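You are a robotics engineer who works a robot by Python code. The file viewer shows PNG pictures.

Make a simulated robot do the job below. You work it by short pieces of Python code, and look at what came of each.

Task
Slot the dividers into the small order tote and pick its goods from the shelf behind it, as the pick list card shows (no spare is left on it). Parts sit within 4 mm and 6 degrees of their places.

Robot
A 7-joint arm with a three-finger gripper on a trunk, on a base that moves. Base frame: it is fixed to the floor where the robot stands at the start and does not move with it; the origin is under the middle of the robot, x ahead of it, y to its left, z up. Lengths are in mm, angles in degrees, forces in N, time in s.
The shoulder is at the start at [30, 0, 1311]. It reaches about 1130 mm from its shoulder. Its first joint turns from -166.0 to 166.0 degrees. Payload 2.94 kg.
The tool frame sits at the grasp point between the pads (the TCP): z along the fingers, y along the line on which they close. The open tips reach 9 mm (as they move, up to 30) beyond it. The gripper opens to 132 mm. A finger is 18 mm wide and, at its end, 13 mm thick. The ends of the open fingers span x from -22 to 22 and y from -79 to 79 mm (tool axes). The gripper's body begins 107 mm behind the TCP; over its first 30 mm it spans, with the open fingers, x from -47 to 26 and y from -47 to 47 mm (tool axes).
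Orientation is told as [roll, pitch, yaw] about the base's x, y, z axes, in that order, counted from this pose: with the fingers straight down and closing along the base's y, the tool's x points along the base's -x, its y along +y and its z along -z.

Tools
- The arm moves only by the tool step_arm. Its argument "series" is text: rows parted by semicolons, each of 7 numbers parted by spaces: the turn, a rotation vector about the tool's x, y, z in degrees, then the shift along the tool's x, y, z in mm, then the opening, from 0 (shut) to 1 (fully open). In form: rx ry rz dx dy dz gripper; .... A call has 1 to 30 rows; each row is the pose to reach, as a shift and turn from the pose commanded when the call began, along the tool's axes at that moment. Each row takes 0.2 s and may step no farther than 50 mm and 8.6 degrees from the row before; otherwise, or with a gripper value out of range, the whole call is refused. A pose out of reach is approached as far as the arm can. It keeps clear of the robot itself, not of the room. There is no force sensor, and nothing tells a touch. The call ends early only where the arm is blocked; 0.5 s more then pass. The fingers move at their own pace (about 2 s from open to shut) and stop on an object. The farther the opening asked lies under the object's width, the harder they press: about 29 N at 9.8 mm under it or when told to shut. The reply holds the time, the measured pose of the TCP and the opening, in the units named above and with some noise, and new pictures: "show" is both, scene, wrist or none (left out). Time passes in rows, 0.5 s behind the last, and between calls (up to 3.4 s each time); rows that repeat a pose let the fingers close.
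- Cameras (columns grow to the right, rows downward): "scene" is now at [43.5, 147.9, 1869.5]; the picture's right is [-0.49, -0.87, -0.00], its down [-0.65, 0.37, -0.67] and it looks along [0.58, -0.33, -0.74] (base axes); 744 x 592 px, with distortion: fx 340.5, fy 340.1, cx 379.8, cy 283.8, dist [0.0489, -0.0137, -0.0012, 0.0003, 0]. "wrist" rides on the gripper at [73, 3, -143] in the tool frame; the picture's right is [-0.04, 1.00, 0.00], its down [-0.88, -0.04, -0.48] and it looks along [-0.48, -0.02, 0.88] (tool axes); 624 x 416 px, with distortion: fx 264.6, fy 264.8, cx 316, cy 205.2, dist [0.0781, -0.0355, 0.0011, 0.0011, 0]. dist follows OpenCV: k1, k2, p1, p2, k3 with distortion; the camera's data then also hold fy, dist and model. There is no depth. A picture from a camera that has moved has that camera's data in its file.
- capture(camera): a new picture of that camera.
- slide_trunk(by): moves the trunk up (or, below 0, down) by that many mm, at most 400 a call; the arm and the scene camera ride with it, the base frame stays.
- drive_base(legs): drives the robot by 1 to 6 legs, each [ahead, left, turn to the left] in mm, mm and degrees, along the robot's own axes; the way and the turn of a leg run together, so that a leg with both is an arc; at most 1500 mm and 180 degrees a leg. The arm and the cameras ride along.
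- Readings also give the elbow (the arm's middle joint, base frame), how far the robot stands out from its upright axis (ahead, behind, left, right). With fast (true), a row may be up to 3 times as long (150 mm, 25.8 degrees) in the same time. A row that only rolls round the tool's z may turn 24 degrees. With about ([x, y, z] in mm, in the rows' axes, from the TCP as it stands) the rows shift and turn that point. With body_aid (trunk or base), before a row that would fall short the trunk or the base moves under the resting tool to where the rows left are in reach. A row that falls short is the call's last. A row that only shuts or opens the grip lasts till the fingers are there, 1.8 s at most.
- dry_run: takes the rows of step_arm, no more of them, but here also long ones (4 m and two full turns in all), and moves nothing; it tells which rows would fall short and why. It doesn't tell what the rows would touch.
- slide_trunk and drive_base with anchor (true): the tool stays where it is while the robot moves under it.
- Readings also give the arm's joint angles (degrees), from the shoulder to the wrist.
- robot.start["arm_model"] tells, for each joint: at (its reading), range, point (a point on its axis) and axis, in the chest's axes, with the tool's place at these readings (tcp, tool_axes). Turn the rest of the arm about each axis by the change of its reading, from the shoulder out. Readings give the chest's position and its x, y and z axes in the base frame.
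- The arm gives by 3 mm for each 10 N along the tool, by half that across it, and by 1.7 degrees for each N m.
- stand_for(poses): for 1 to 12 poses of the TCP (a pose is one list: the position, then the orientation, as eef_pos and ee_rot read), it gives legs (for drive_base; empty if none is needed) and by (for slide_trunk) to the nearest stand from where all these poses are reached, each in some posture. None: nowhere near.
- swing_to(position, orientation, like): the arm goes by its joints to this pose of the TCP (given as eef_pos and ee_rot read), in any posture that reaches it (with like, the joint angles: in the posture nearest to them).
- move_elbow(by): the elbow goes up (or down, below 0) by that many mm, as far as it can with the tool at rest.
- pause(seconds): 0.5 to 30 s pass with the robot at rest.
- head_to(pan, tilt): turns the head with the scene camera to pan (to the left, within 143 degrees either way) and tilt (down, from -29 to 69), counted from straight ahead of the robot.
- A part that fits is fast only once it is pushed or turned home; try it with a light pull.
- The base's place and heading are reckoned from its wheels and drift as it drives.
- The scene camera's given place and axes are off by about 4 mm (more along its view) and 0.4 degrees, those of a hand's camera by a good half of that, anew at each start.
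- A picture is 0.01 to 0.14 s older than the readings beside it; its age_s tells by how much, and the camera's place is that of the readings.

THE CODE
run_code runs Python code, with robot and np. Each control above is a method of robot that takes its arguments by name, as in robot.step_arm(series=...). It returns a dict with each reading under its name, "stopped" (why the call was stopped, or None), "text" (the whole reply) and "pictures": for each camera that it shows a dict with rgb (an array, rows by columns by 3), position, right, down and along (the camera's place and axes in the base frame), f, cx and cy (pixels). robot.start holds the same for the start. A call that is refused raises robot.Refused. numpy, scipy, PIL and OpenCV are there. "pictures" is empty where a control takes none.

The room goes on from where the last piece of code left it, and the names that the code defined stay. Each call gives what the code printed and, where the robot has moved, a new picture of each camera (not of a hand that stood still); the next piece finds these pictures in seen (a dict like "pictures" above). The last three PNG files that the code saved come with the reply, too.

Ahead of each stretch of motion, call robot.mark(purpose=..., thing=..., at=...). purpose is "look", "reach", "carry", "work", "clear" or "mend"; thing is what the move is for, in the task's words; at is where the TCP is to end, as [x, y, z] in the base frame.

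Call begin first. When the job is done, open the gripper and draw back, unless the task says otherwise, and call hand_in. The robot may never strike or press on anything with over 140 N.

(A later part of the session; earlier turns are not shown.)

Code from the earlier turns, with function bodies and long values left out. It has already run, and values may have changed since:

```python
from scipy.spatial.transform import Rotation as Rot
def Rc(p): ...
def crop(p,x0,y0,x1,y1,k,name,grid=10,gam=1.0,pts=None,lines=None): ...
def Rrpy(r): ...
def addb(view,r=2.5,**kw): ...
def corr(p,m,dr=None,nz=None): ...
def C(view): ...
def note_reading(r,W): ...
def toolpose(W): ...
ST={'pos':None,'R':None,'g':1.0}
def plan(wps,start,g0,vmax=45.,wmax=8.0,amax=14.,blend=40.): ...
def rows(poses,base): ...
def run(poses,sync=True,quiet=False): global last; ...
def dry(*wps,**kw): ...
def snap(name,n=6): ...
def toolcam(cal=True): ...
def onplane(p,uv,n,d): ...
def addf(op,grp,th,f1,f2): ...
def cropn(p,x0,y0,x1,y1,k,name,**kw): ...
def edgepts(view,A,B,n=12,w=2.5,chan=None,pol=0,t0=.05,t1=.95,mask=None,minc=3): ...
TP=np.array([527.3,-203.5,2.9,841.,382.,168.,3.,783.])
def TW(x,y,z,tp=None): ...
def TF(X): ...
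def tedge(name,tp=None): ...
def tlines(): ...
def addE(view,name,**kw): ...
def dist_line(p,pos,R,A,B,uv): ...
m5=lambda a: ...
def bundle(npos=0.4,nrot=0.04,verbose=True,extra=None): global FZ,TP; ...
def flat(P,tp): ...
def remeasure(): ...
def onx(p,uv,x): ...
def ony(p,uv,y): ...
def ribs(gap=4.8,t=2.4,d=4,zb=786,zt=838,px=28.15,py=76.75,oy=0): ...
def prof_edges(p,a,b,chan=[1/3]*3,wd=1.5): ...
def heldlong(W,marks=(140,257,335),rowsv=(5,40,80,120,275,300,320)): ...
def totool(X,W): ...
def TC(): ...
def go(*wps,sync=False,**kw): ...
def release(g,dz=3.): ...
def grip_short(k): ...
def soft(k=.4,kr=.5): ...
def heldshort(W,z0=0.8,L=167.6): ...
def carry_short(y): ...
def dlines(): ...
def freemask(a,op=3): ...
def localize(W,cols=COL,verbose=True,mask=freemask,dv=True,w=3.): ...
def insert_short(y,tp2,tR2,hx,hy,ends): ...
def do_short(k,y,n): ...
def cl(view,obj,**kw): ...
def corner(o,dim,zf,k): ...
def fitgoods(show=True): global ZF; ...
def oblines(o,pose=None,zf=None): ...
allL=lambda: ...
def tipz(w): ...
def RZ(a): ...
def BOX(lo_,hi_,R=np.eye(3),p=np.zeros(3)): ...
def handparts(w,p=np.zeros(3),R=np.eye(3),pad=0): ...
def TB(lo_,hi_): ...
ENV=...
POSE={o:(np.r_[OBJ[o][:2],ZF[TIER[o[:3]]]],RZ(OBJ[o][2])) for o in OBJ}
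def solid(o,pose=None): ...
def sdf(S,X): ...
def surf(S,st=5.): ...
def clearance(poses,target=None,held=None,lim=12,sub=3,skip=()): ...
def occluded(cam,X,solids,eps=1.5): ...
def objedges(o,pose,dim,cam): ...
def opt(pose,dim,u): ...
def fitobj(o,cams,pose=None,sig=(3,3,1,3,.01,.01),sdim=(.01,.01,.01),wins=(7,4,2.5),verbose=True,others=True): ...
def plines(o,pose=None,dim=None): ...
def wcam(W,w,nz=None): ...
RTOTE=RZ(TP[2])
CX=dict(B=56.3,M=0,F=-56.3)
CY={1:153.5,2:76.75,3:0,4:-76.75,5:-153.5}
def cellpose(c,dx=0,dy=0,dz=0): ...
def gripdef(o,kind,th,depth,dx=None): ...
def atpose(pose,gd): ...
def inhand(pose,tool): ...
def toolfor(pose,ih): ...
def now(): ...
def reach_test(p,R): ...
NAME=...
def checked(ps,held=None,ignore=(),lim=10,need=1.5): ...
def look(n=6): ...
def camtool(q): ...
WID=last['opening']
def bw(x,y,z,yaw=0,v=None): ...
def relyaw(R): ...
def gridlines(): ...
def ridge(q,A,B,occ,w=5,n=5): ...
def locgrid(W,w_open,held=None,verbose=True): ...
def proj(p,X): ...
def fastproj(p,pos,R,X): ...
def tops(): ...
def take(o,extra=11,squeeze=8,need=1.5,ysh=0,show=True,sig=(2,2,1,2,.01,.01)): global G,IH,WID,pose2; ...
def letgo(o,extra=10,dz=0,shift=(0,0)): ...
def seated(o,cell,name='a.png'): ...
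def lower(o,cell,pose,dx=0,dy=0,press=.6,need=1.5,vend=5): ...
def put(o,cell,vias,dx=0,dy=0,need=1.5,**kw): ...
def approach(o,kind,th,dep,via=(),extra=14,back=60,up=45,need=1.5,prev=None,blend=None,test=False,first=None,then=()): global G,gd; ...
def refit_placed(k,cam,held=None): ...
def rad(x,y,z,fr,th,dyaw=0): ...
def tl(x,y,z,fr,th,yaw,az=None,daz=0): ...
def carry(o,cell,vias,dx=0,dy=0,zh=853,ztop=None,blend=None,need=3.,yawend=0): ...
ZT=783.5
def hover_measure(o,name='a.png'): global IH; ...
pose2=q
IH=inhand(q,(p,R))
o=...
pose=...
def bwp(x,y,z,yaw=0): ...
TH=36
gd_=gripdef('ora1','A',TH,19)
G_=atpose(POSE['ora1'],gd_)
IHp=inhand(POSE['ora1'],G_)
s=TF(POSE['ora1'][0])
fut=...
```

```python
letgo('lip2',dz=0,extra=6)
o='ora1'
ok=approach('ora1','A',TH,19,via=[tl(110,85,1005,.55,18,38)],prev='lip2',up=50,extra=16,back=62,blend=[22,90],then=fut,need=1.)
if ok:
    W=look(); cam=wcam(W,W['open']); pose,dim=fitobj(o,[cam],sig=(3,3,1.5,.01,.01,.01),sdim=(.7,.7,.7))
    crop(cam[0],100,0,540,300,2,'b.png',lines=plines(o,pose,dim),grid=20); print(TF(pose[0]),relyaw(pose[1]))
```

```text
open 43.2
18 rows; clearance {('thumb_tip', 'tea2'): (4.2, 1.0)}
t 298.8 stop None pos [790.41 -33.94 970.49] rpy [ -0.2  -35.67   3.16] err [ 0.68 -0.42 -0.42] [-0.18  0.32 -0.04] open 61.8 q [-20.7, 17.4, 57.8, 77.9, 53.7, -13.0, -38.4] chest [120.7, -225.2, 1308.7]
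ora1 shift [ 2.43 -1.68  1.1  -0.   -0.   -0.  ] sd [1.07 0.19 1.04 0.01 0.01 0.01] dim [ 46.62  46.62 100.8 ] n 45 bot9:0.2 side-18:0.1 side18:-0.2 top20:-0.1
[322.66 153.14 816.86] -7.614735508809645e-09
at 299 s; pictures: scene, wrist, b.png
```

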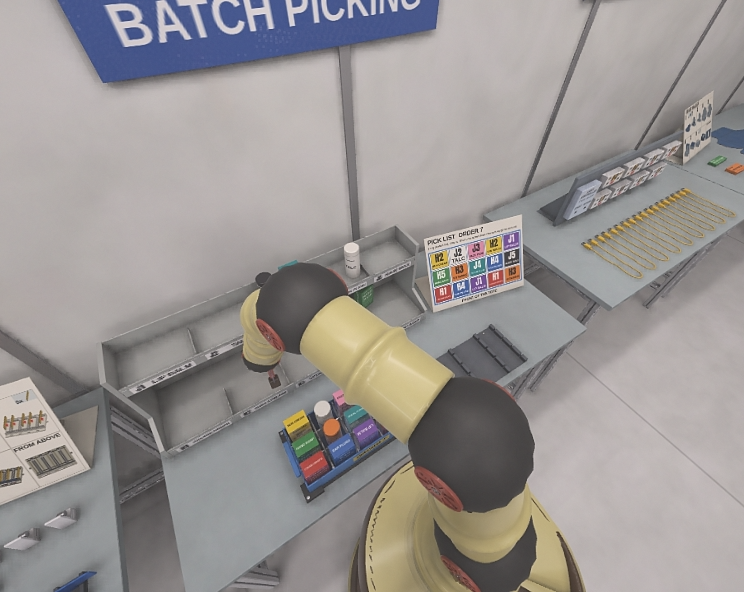

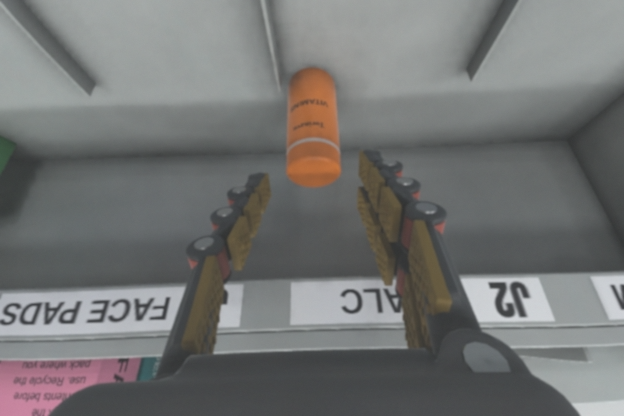

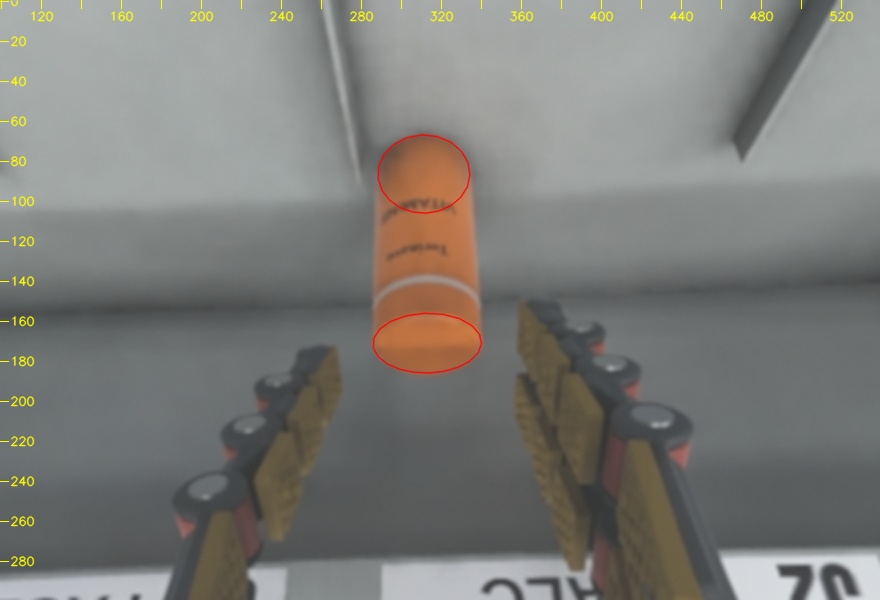

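```python
gd=gripdef('ora1','A',TH,21); G_=atpose(POSE['ora1'],gd); IHp=inhand(POSE['ora1'],G_)
for yaw in (8,11,13):
    q=bwp(CX['F'],CY[5],ZT,yaw)
    print(yaw,{k:v for k,v in clearance([(q[0],q[1],(46+5)/132)],lim=15).items()})
print(take('ora1',extra=12,sig=(3,3,.7,.01,.01,.01)))
print(Rot.from_matrix(IH[1]).as_euler('xyz',degrees=True))
```

```text
8 {('fing_mid', 'red2'): (3.3, 0.0), ('fing_tip', 'red2'): (5.6, 0.0), ('fing_tip', 'tote'): (7.2, 0.0), ('thumb_tip', 'tote'): (14.9, 0.0)}
11 {('fing_mid', 'red2'): (4.1, 0.0), ('fing_tip', 'red2'): (4.7, 0.0), ('fing_tip', 'tote'): (7.2, 0.0), ('thumb_tip', 'tote'): (14.9, 0.0)}
13 {('fing_tip', 'red2'): (4.2, 0.0), ('fing_mid', 'red2'): (4.6, 0.0), ('fing_tip', 'tote'): (7.2, 0.0), ('thumb_tip', 'tote'): (14.9, 0.0)}
ora1 shift [ 3.12 -1.72  0.39 -0.   -0.   -0.  ] sd [0.76 0.19 0.63 0.01 0.01 0.01] dim [ 46.75  46.75 101.01] n 45 bot9:0.2 side-18:0.1 side18:-0.2 top20:-0.1
5 rows; clearance {('body', 'over'): (9.1, 5.0), ('body', 'uplip'): (9.1, 5.0)}
t 301.9 stop None pos [830.   -32.51 919.55] rpy [ -0.29 -35.97   3.17] err [0.68 0.6  0.4 ] [-0.23  0.02 -0.08] open 46.0 q [-19.4, 26.9, 57.7, 68.3, 51.0, -12.7, -36.8] chest [122.3, -224.8, 1309.0]
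ora1 shift [-0.91  0.26  1.08  0.   -0.03 -0.34] sd [0.9  0.36 0.7  3.   0.29 0.38] dim [ 46.59  46.59 101.35] n 34 bot9:-0.0 side-15:0.3 side16:-0.3 top14:-0.3
width 46.0 in hand [51.59  0.08 88.99] planned [51.2   0.   90.12]
True
[-179.74  -35.63  179.89]
at 302 s; pictures: scene, wrist, b.png, a.png
```

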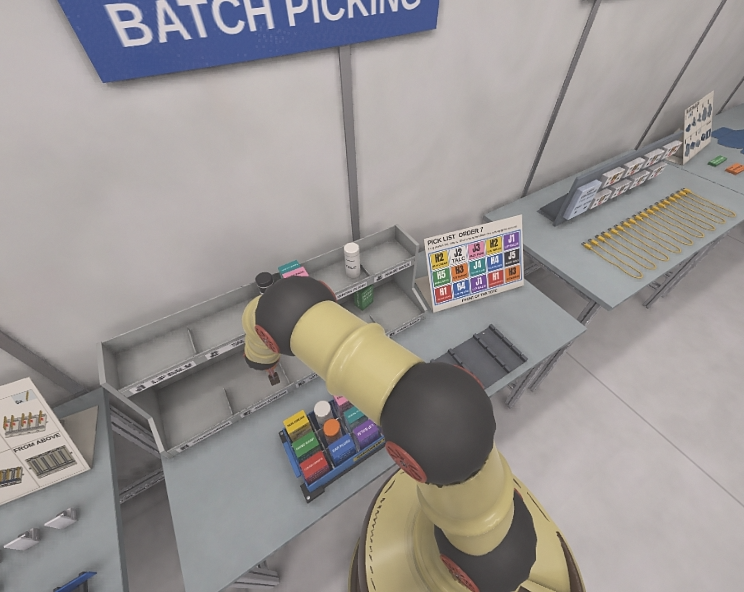

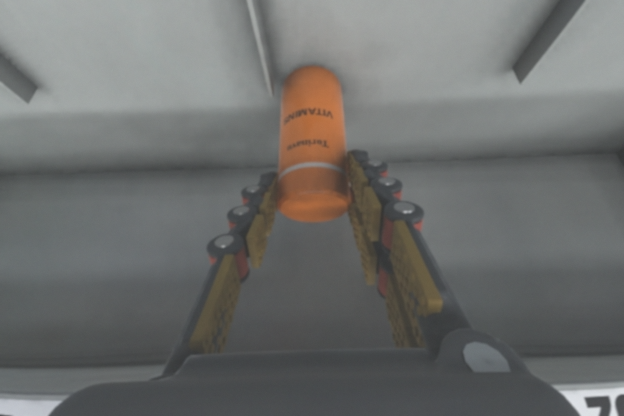

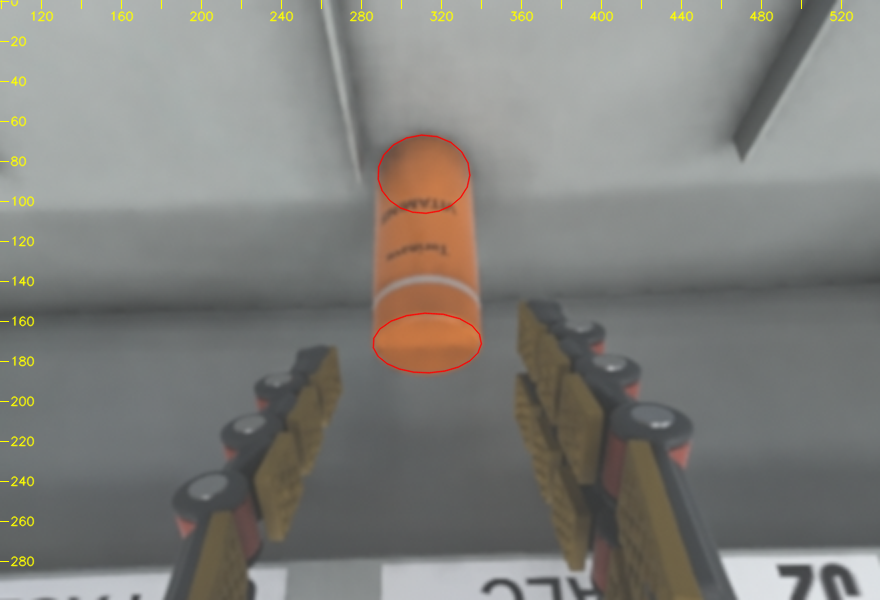

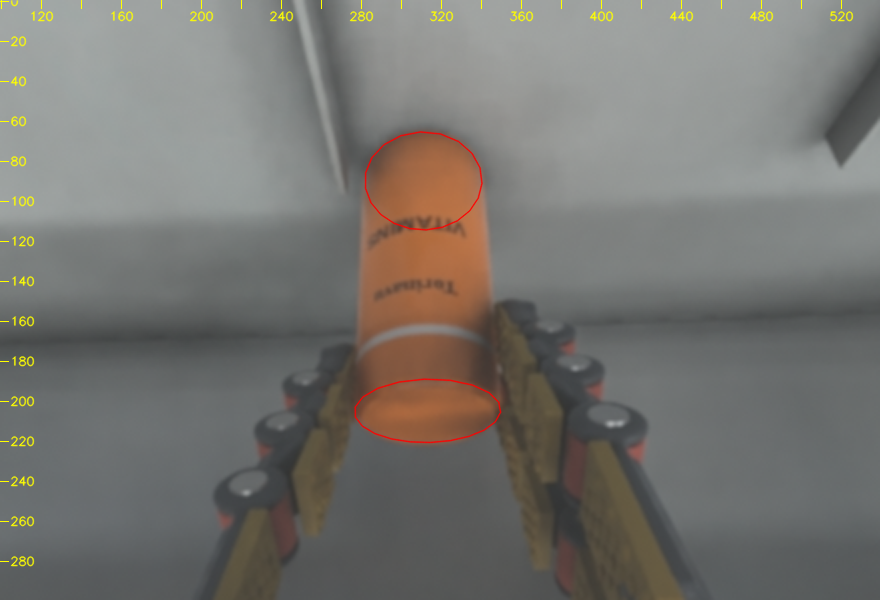

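```python
HSIG=(1,1,1,2,1,3); IHg=IH
if carry('ora1','F5',lambda s,y0,tx,ty,z:[(s[0]-15,s[1]-1,s[2]+17,y0,22),(240,s[1]-12,878,y0,35),(135,70,940,2),(-20,-112,938,8)],dx=0,dy=-.5,ztop=915,blend=[10,30,60,30,20],yawend=10):
    W,cam,pose=hover_measure(o,'b.png')
    crop(cam[0],220,30,410,250,4,'a.png',lines=plines(o,pose),grid=10)
```

```text
19 rows; clearance {('HELD', 'sep2'): (0.8, 1.7), ('body', 'over'): (9.1, 0.0), ('body', 'uplip'): (9.1, 0.0), ('HELD', 'blk2'): (10.0, 19.0)}
NOT MOVED
at 302 s; pictures: scene, wrist
```

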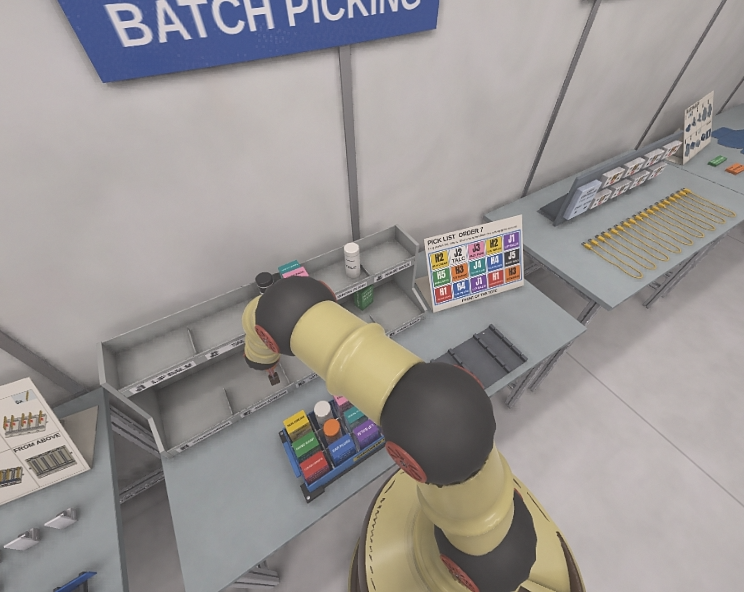

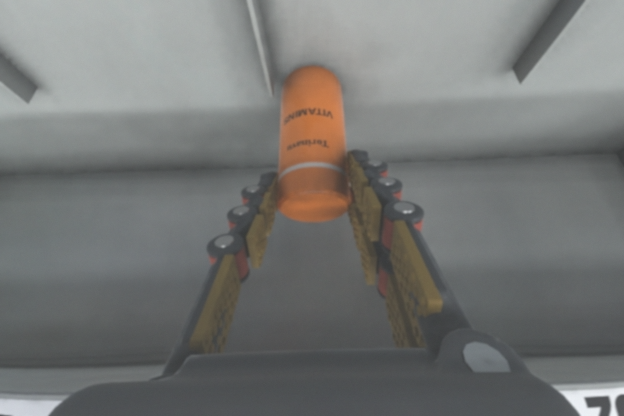

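```python
print(ENV['sep2'], TF(pose2[0]))
if carry('ora1','F5',lambda s,y0,tx,ty,z:[(s[0]-15,s[1]+5,s[2]+17,y0,22),(240,s[1]+1,880,y0,35),(135,78,940,2),(-20,-112,938,8)],dx=0,dy=-.5,ztop=915,blend=[10,30,60,30,20],yawend=10):
    W,cam,pose=hover_measure(o,'b.png')
    crop(cam[0],220,30,410,250,4,'a.png',lines=plines(o,pose),grid=10)
```

```text
('b', array([774.46, -61.21, 816.5 ]), array([[ 1.  , -0.05,  0.  ],
       [ 0.05,  1.  ,  0.  ],
       [ 0.  ,  0.  ,  1.  ]]), array([41.5,  3. , 16.5])) [323.03 153.31 817.23]
20 rows; clearance {('HELD', 'sep2'): (5.8, 1.7), ('body', 'over'): (9.1, 0.0), ('body', 'uplip'): (9.1, 0.0), ('HELD', 'blk2'): (10.0, 20.0)}
t 307.2 stop None pos [ 466.61 -360.4   954.93] rpy [ -0.06 -35.57  13.02] err [-1.94  1.13 -0.45] [ 0.13  0.1  -0.02] open 46.0 q [44.9, -13.4, 78.0, 111.8, -61.9, -34.0, 5.2] chest [118.4, -228.7, 1306.5]
locgrid nz [ 0.27 -0.36 -0.81 -0.05  0.   -0.01] lines 5 rms 0.46
ora1 shift [-0.48  0.14  0.28 -0.   -0.17 -0.1 ] sd [0.69 0.35 0.48 2.   0.28 0.33] dim [ 46.77  46.77 101.38] n 34 bot9:-0.0 side-15:0.3 side16:-0.4 top14:-0.2
tool [ -67.75 -154.66  954.09] cmd [ -66.12 -155.43  955.38] | pack bottom [ -58.37 -153.27  851.98] rot [-0.06 -0.02  9.98]
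at 307 s; pictures: scene, wrist, b.png, a.png
```

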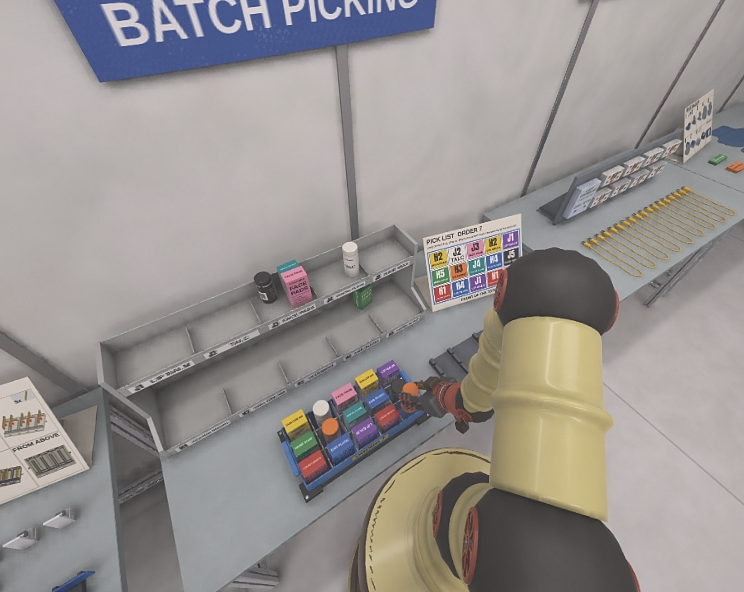

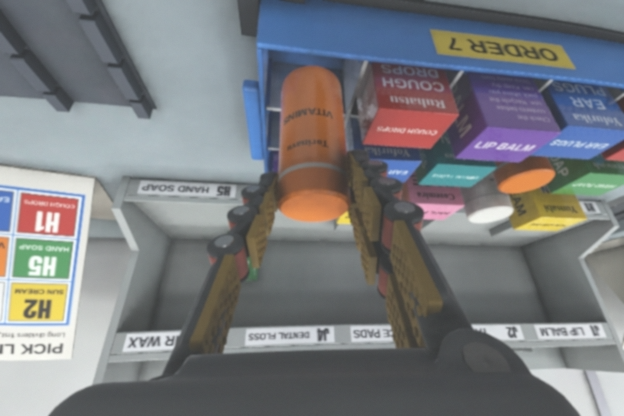

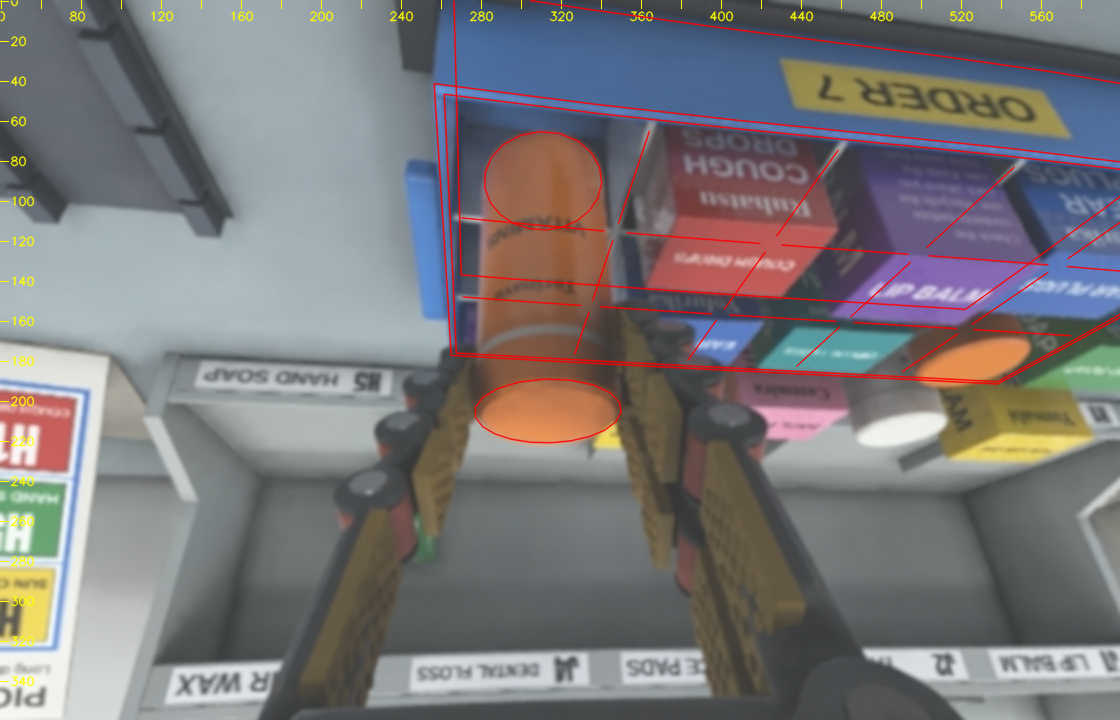

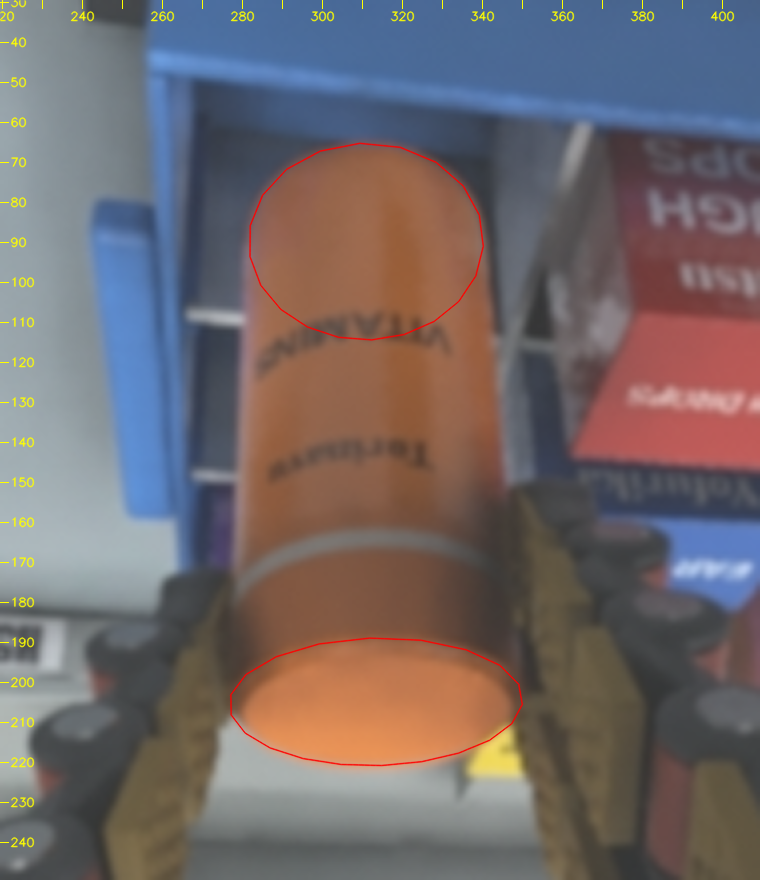

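```python
r=lower(o,'F5',pose,dx=0,dy=-.5,press=.5)
```

```text
clearance {('fing_tip', 'tote'): (5.6, 6.0), ('fing_mid', 'red2'): (5.8, 6.0), ('fing_tip', 'red2'): (7.5, 4.7)}
t 309.0 stop None pos [ 470.29 -363.26  888.41] rpy [ -0.11 -35.84  13.01] err [-0.43 -1.02  2.01] [ 0.1  -0.21 -0.05] open 46.0 q [44.8, -0.2, 83.3, 100.8, -53.1, -38.2, -5.6] chest [116.3, -230.7, 1312.1]
locgrid nz [ 0.01 -0.25 -0.62 -0.02  0.01 -0.01] lines 2 rms 0.31
SEATED ora1 offset [ 1.6  -2.18  2.47] rot [-0.04 -0.4   9.94]
at 309 s; pictures: scene, wrist, a.png
```

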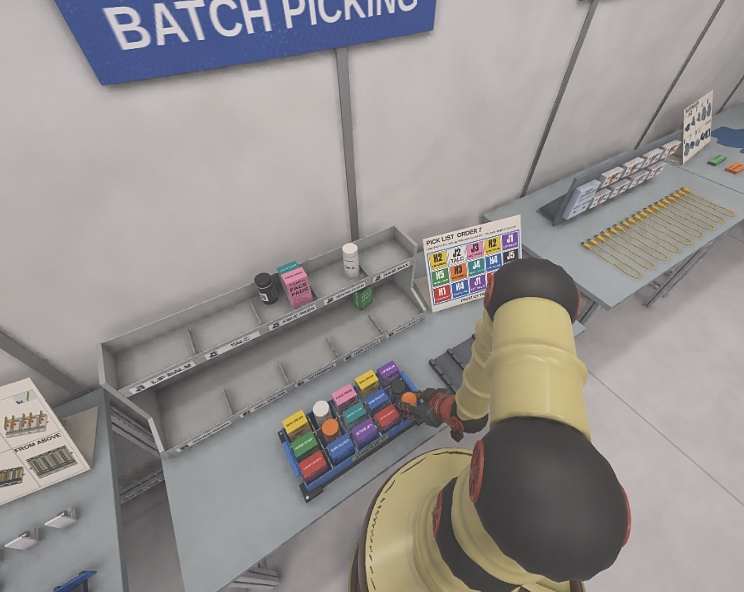

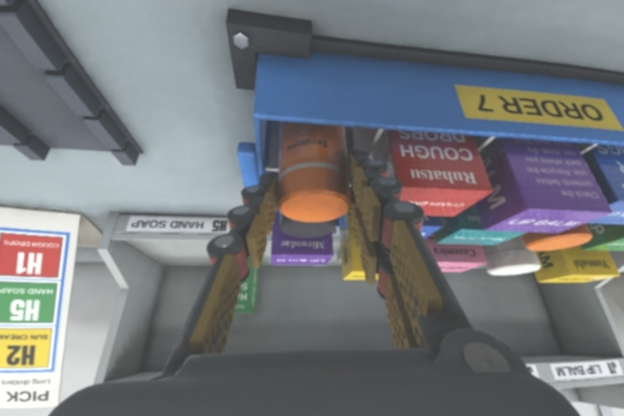

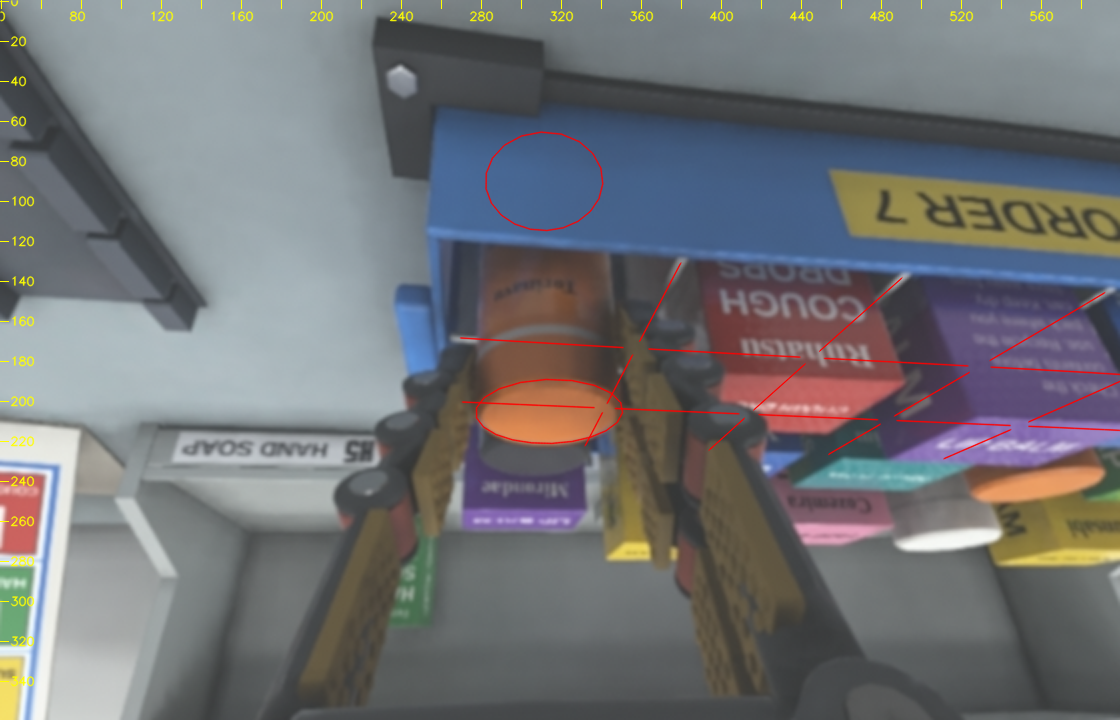

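```python
W=look(); nz=locgrid(W,WID,(o,IH)); cam=wcam(W,WID,nz); p,R=camtool(cam[0]); pose=(p+R@IH[0],R@IH[1])
print(TF(pose[0])-TF(cellpose('F5')[0]), p-ST['pos'])
crop(cam[0],230,100,430,240,5,'a.png',lines=plines(o,pose)+gridlines()+tlines(),grid=10)
crop(cam[0],230,100,430,240,5,'b.png',grid=10)
```

```text
locgrid nz [ 0.01 -0.25 -0.62 -0.02  0.01 -0.01] lines 2 rms 0.31
[ 1.66 -2.62  2.18] [-0.43 -1.32  1.35]
at 309 s; pictures: a.png, b.png
```

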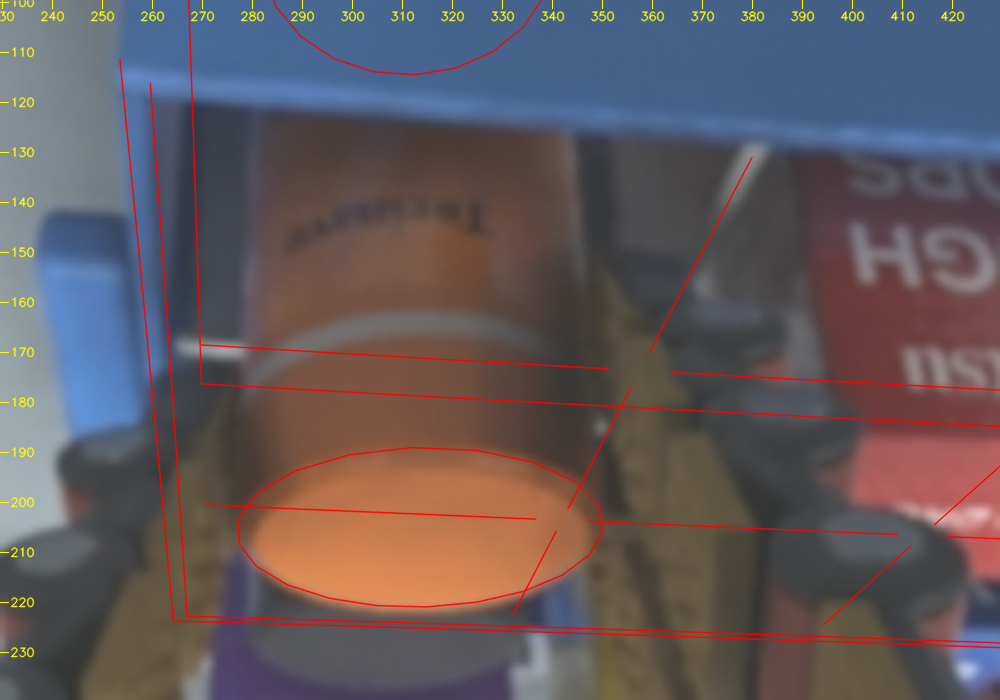

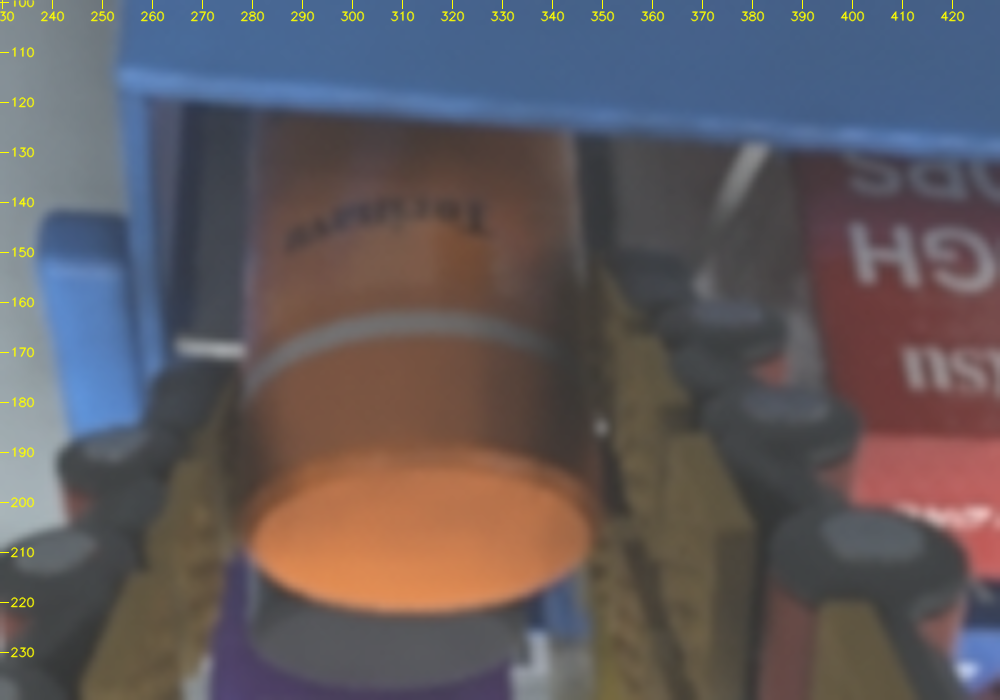

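```python
P=ST['pos']+RTOTE@np.array([-1.4,2.1,0])
ps=[(P,ST['R'],ST['g']),(P-[0,0,2.0],ST['R'],ST['g'])]
print(clearance([(a+(p-ST['pos']),b,(46+5)/132) for a,b,c in ps],lim=8))
robot.mark(purpose='carry',thing=NAME['ora'],at=ps[-1][0].round().tolist())
run(ps,sync=False); pose=seated(o,'F5')
```

```text
{('thumb_tip', 'ora1'): (0.1, 1.0), ('thumb_mid', 'ora1'): (0.3, 1.0), ('fing_mid', 'red2'): (3.4, 1.0), ('fing_tip', 'ora1'): (4.3, 0.0), ('fing_mid', 'ora1'): (4.6, 0.7), ('fing_tip', 'red2'): (5.0, 0.0), ('fing_tip', 'tote'): (6.4, 1.0)}
t 309.7 stop None pos [ 471.36 -362.36  888.14] rpy [ -0.43 -36.04  13.1 ] err [ 2.15 -2.14  3.73] [-0.11 -0.46 -0.15] open 46.0 q [44.6, -0.6, 83.8, 100.8, -52.2, -38.4, -6.2] chest [116.2, -231.2, 1312.1]
locgrid nz [ 0.01 -0.26 -0.75 -0.03  0.02 -0.01] lines 2 rms 0.44
SEATED ora1 offset [ 3.11 -2.15  2.18] rot [-0.34 -0.58  9.85]
at 310 s; pictures: scene, wrist, a.png
```

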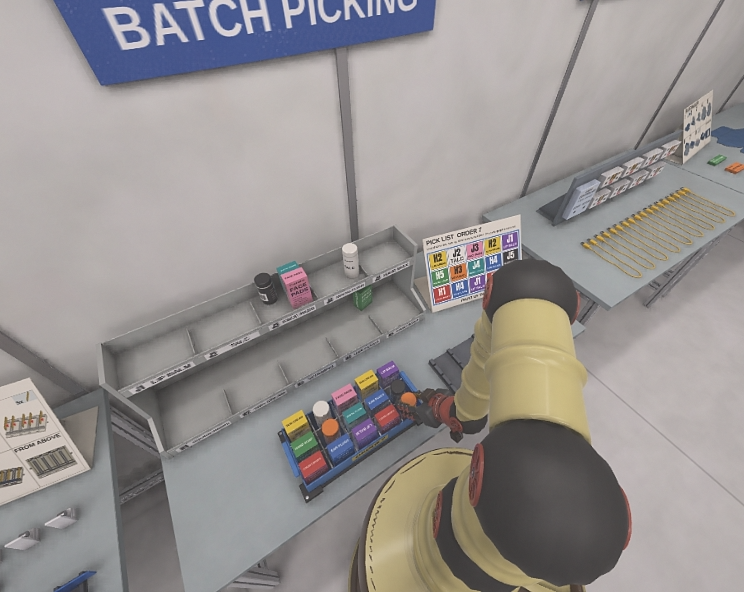

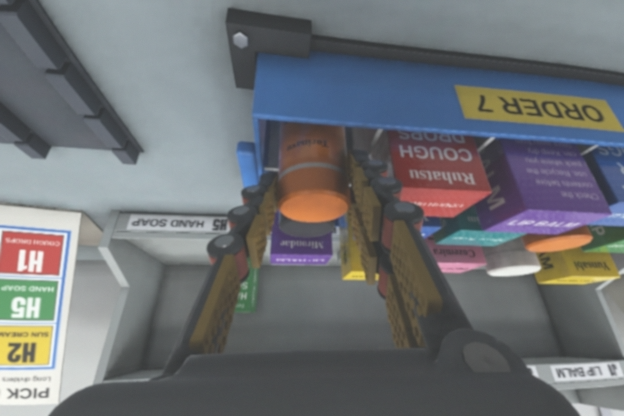

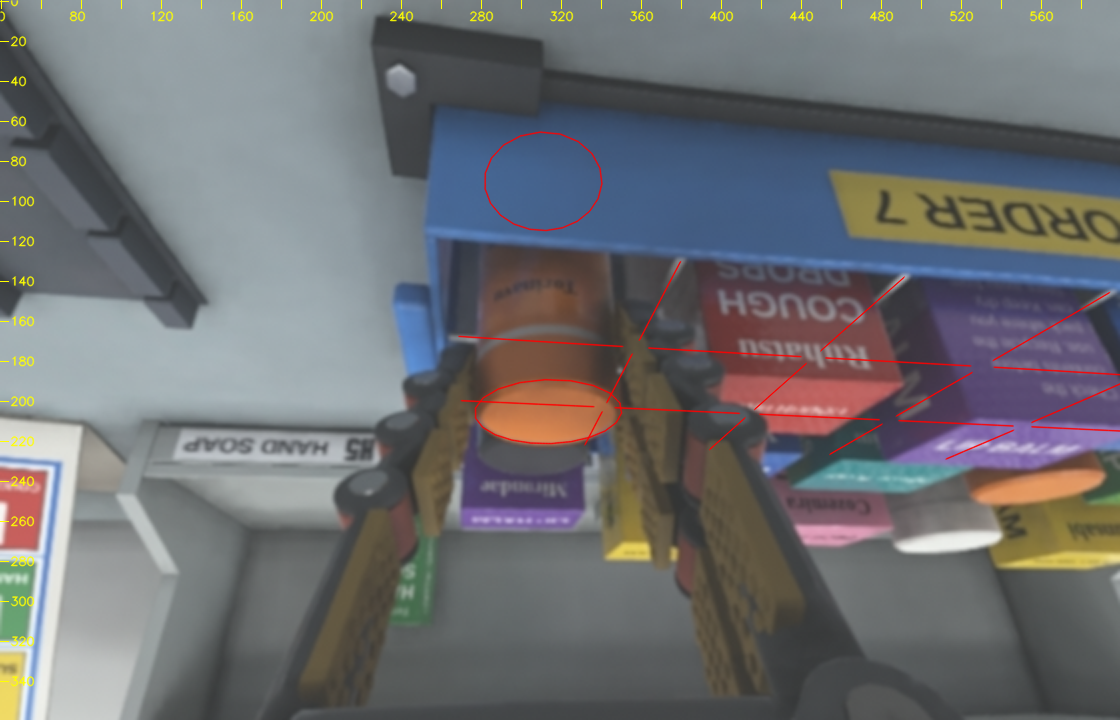

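```python
P=ST['pos'].copy()
ps=[(P+[0,0,7],ST['R'],ST['g']),(P+[0,0,7],ST['R'],ST['g']),(P+[0,0,3.0],ST['R'],ST['g'])]
robot.mark(purpose='mend',thing=NAME['ora'],at=ps[-1][0].round().tolist())
run(ps,sync=False); pose=seated(o,'F5')
```

```text
t 310.7 stop None pos [ 468.79 -359.64  886.89] rpy [  0.1  -35.95  12.88] err [-0.42  0.58 -0.52] [ 0.29 -0.28 -0.06] open 46.0 q [44.9, -0.4, 83.6, 101.2, -52.9, -38.6, -5.9] chest [116.9, -229.7, 1311.2]
locgrid nz [ 0.01 -0.17  0.01 -0.   -0.   -0.  ] lines 2 rms 0.09
SEATED ora1 offset [0.44 1.56 1.71] rot [ 0.08 -0.53  9.94]
at 311 s; pictures: scene, wrist, a.png
```

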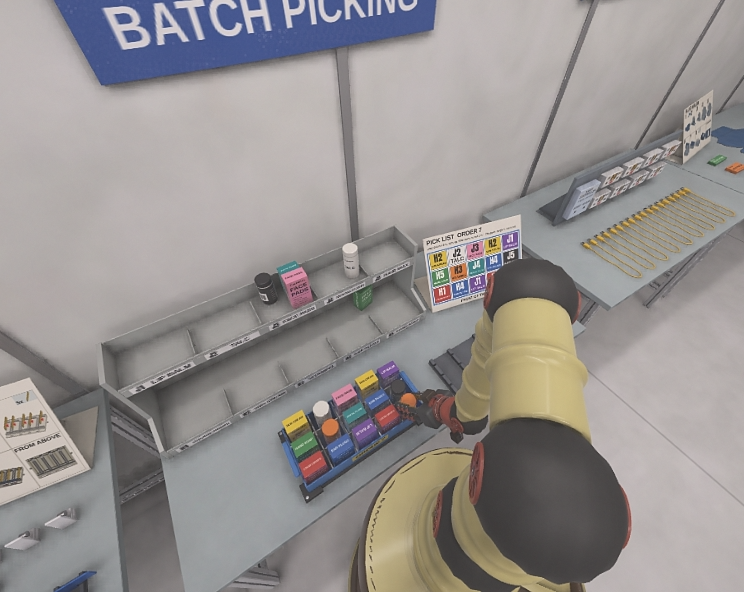

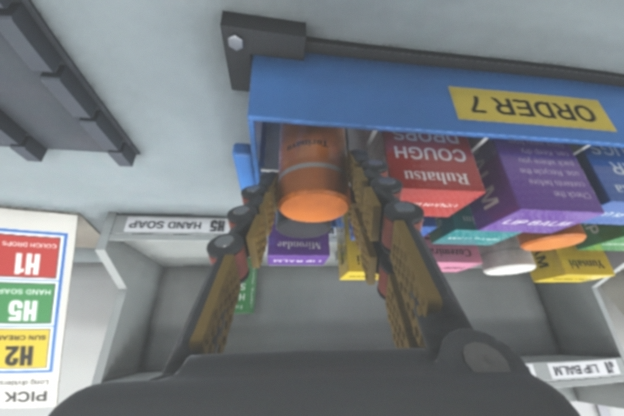

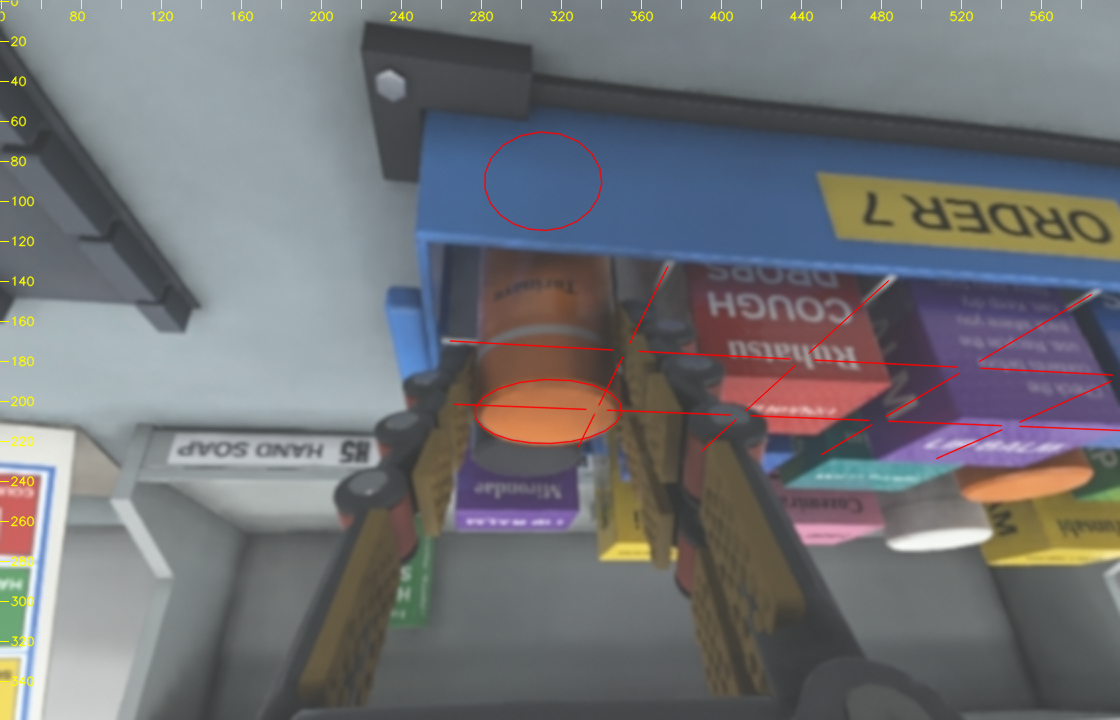

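```python
p0,R0_,g0=now(); d=-R0_[:,2]*.35+np.array([0,0,.65]); d/=d[2]; g1=(WID+5)/132
def retreat(x,y,z,th,yaw):
    return plan([(p0+d*48,R0_,g1,28),(TW(x,y,z),RTOTE@Rrpy([0,-th,yaw]),1.0)],(p0,R0_),g1,blend=[18])
for a in [(-50,-110,1070,0,0),(-70,-120,1060,10,5),(-80,-130,1060,15,8)]:
    ps=retreat(*a); print(a,len(ps),robot.dry_run(series=rows(ps,(p0,R0_)))['text'])
    print(clearance([(a_+ST['off']*np.array([1,1,0])*(i<4),b,c_) for i,(a_,b,c_) in enumerate([(p0,R0_,g1)]+ps)],lim=10))
```

```text
(-50, -110, 1070, 0, 0) 9 would fall short: row 8, 9 (row 8: joint 4, 5 at its end (1 is at the shoulder); short by 9.0 mm and 3.0 degrees; another posture of the arm reaches the last pose; with body_aid the robot looks for a place from which the rows are in reach)
{('fing_tip', 'ora1'): (2.1, 1.3), ('fing_mid', 'red2'): (2.2, 0.0), ('thumb_tip', 'ora1'): (2.3, 0.3), ('fing_mid', 'ora1'): (2.4, 0.0), ('thumb_mid', 'ora1'): (2.8, 0.0), ('fing_tip', 'red2'): (3.3, 0.0), ('fing_tip', 'tote'): (8.0, 0.0)}
(-70, -120, 1060, 10, 5) 8 every row is in reach
{('fing_tip', 'ora1'): (2.1, 1.3), ('fing_mid', 'red2'): (2.2, 0.0), ('thumb_tip', 'ora1'): (2.3, 0.3), ('fing_mid', 'ora1'): (2.4, 0.0), ('thumb_mid', 'ora1'): (2.8, 0.0), ('fing_tip', 'red2'): (3.3, 0.0), ('fing_tip', 'tote'): (8.0, 0.0)}
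(-80, -130, 1060, 15, 8) 8 every row is in reach
{('fing_tip', 'ora1'): (2.1, 1.3), ('fing_mid', 'red2'): (2.2, 0.0), ('thumb_tip', 'ora1'): (2.3, 0.3), ('fing_mid', 'ora1'): (2.4, 0.0), ('thumb_mid', 'ora1'): (2.8, 0.0), ('fing_tip', 'red2'): (3.3, 0.0), ('fing_tip', 'tote'): (8.0, 0.0)}
at 311 s; pictures: scene, wrist
```

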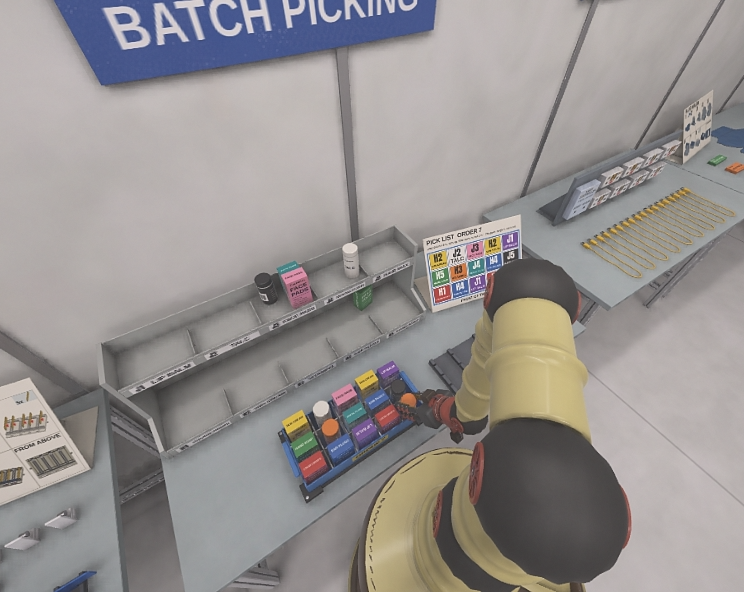

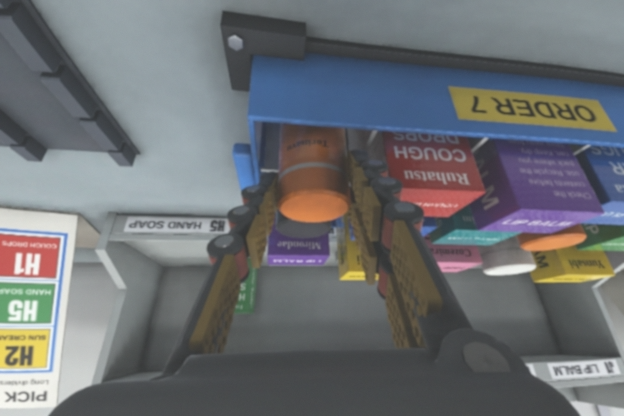

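```python
ps=retreat(-55,-120,1050,12,5); t=robot.dry_run(series=rows(ps,(p0,R0_)))['text']; print(t)
if 'every row is in reach' in t:
    robot.mark(purpose='clear',thing=NAME['ora'],at=ps[-1][0].round().tolist())
    run([(p0,R0_,g1)]+ps,sync=False)
    W=look(); print(W['open'])
    nz=locgrid(W,W['open']); cam=wcam(W,W['open'],nz)
    placed={'yel2':'B1','tal1':'B2','pnk1':'B3','yel1':'B4','lip1':'B5','grn1':'M1','ora2':'M2','tea2':'M3','blu2':'M4','blk2':'M5','red1':'F1','blu1':'F2','lip2':'F3','red2':'F4','ora1':'F5'}
    crop(cam[0],180,20,624,280,3,'a.png',grid=20)
```

```text
every row is in reach
t 313.4 stop None pos [ 475.34 -325.87 1050.82] rpy [  0.14 -12.07   7.92] err [-2.41 -0.32  0.82] [ 0.15 -0.05 -0.13] open 131.7 q [21.4, 10.9, 15.9, 143.4, -82.0, -6.1, 53.4] chest [118.5, -227.5, 1313.4]
131.7
locgrid nz [ 1.01  0.65 -0.68  0.   -0.05  0.03] lines 9 rms 0.52
at 313 s; pictures: scene, wrist, a.png
```

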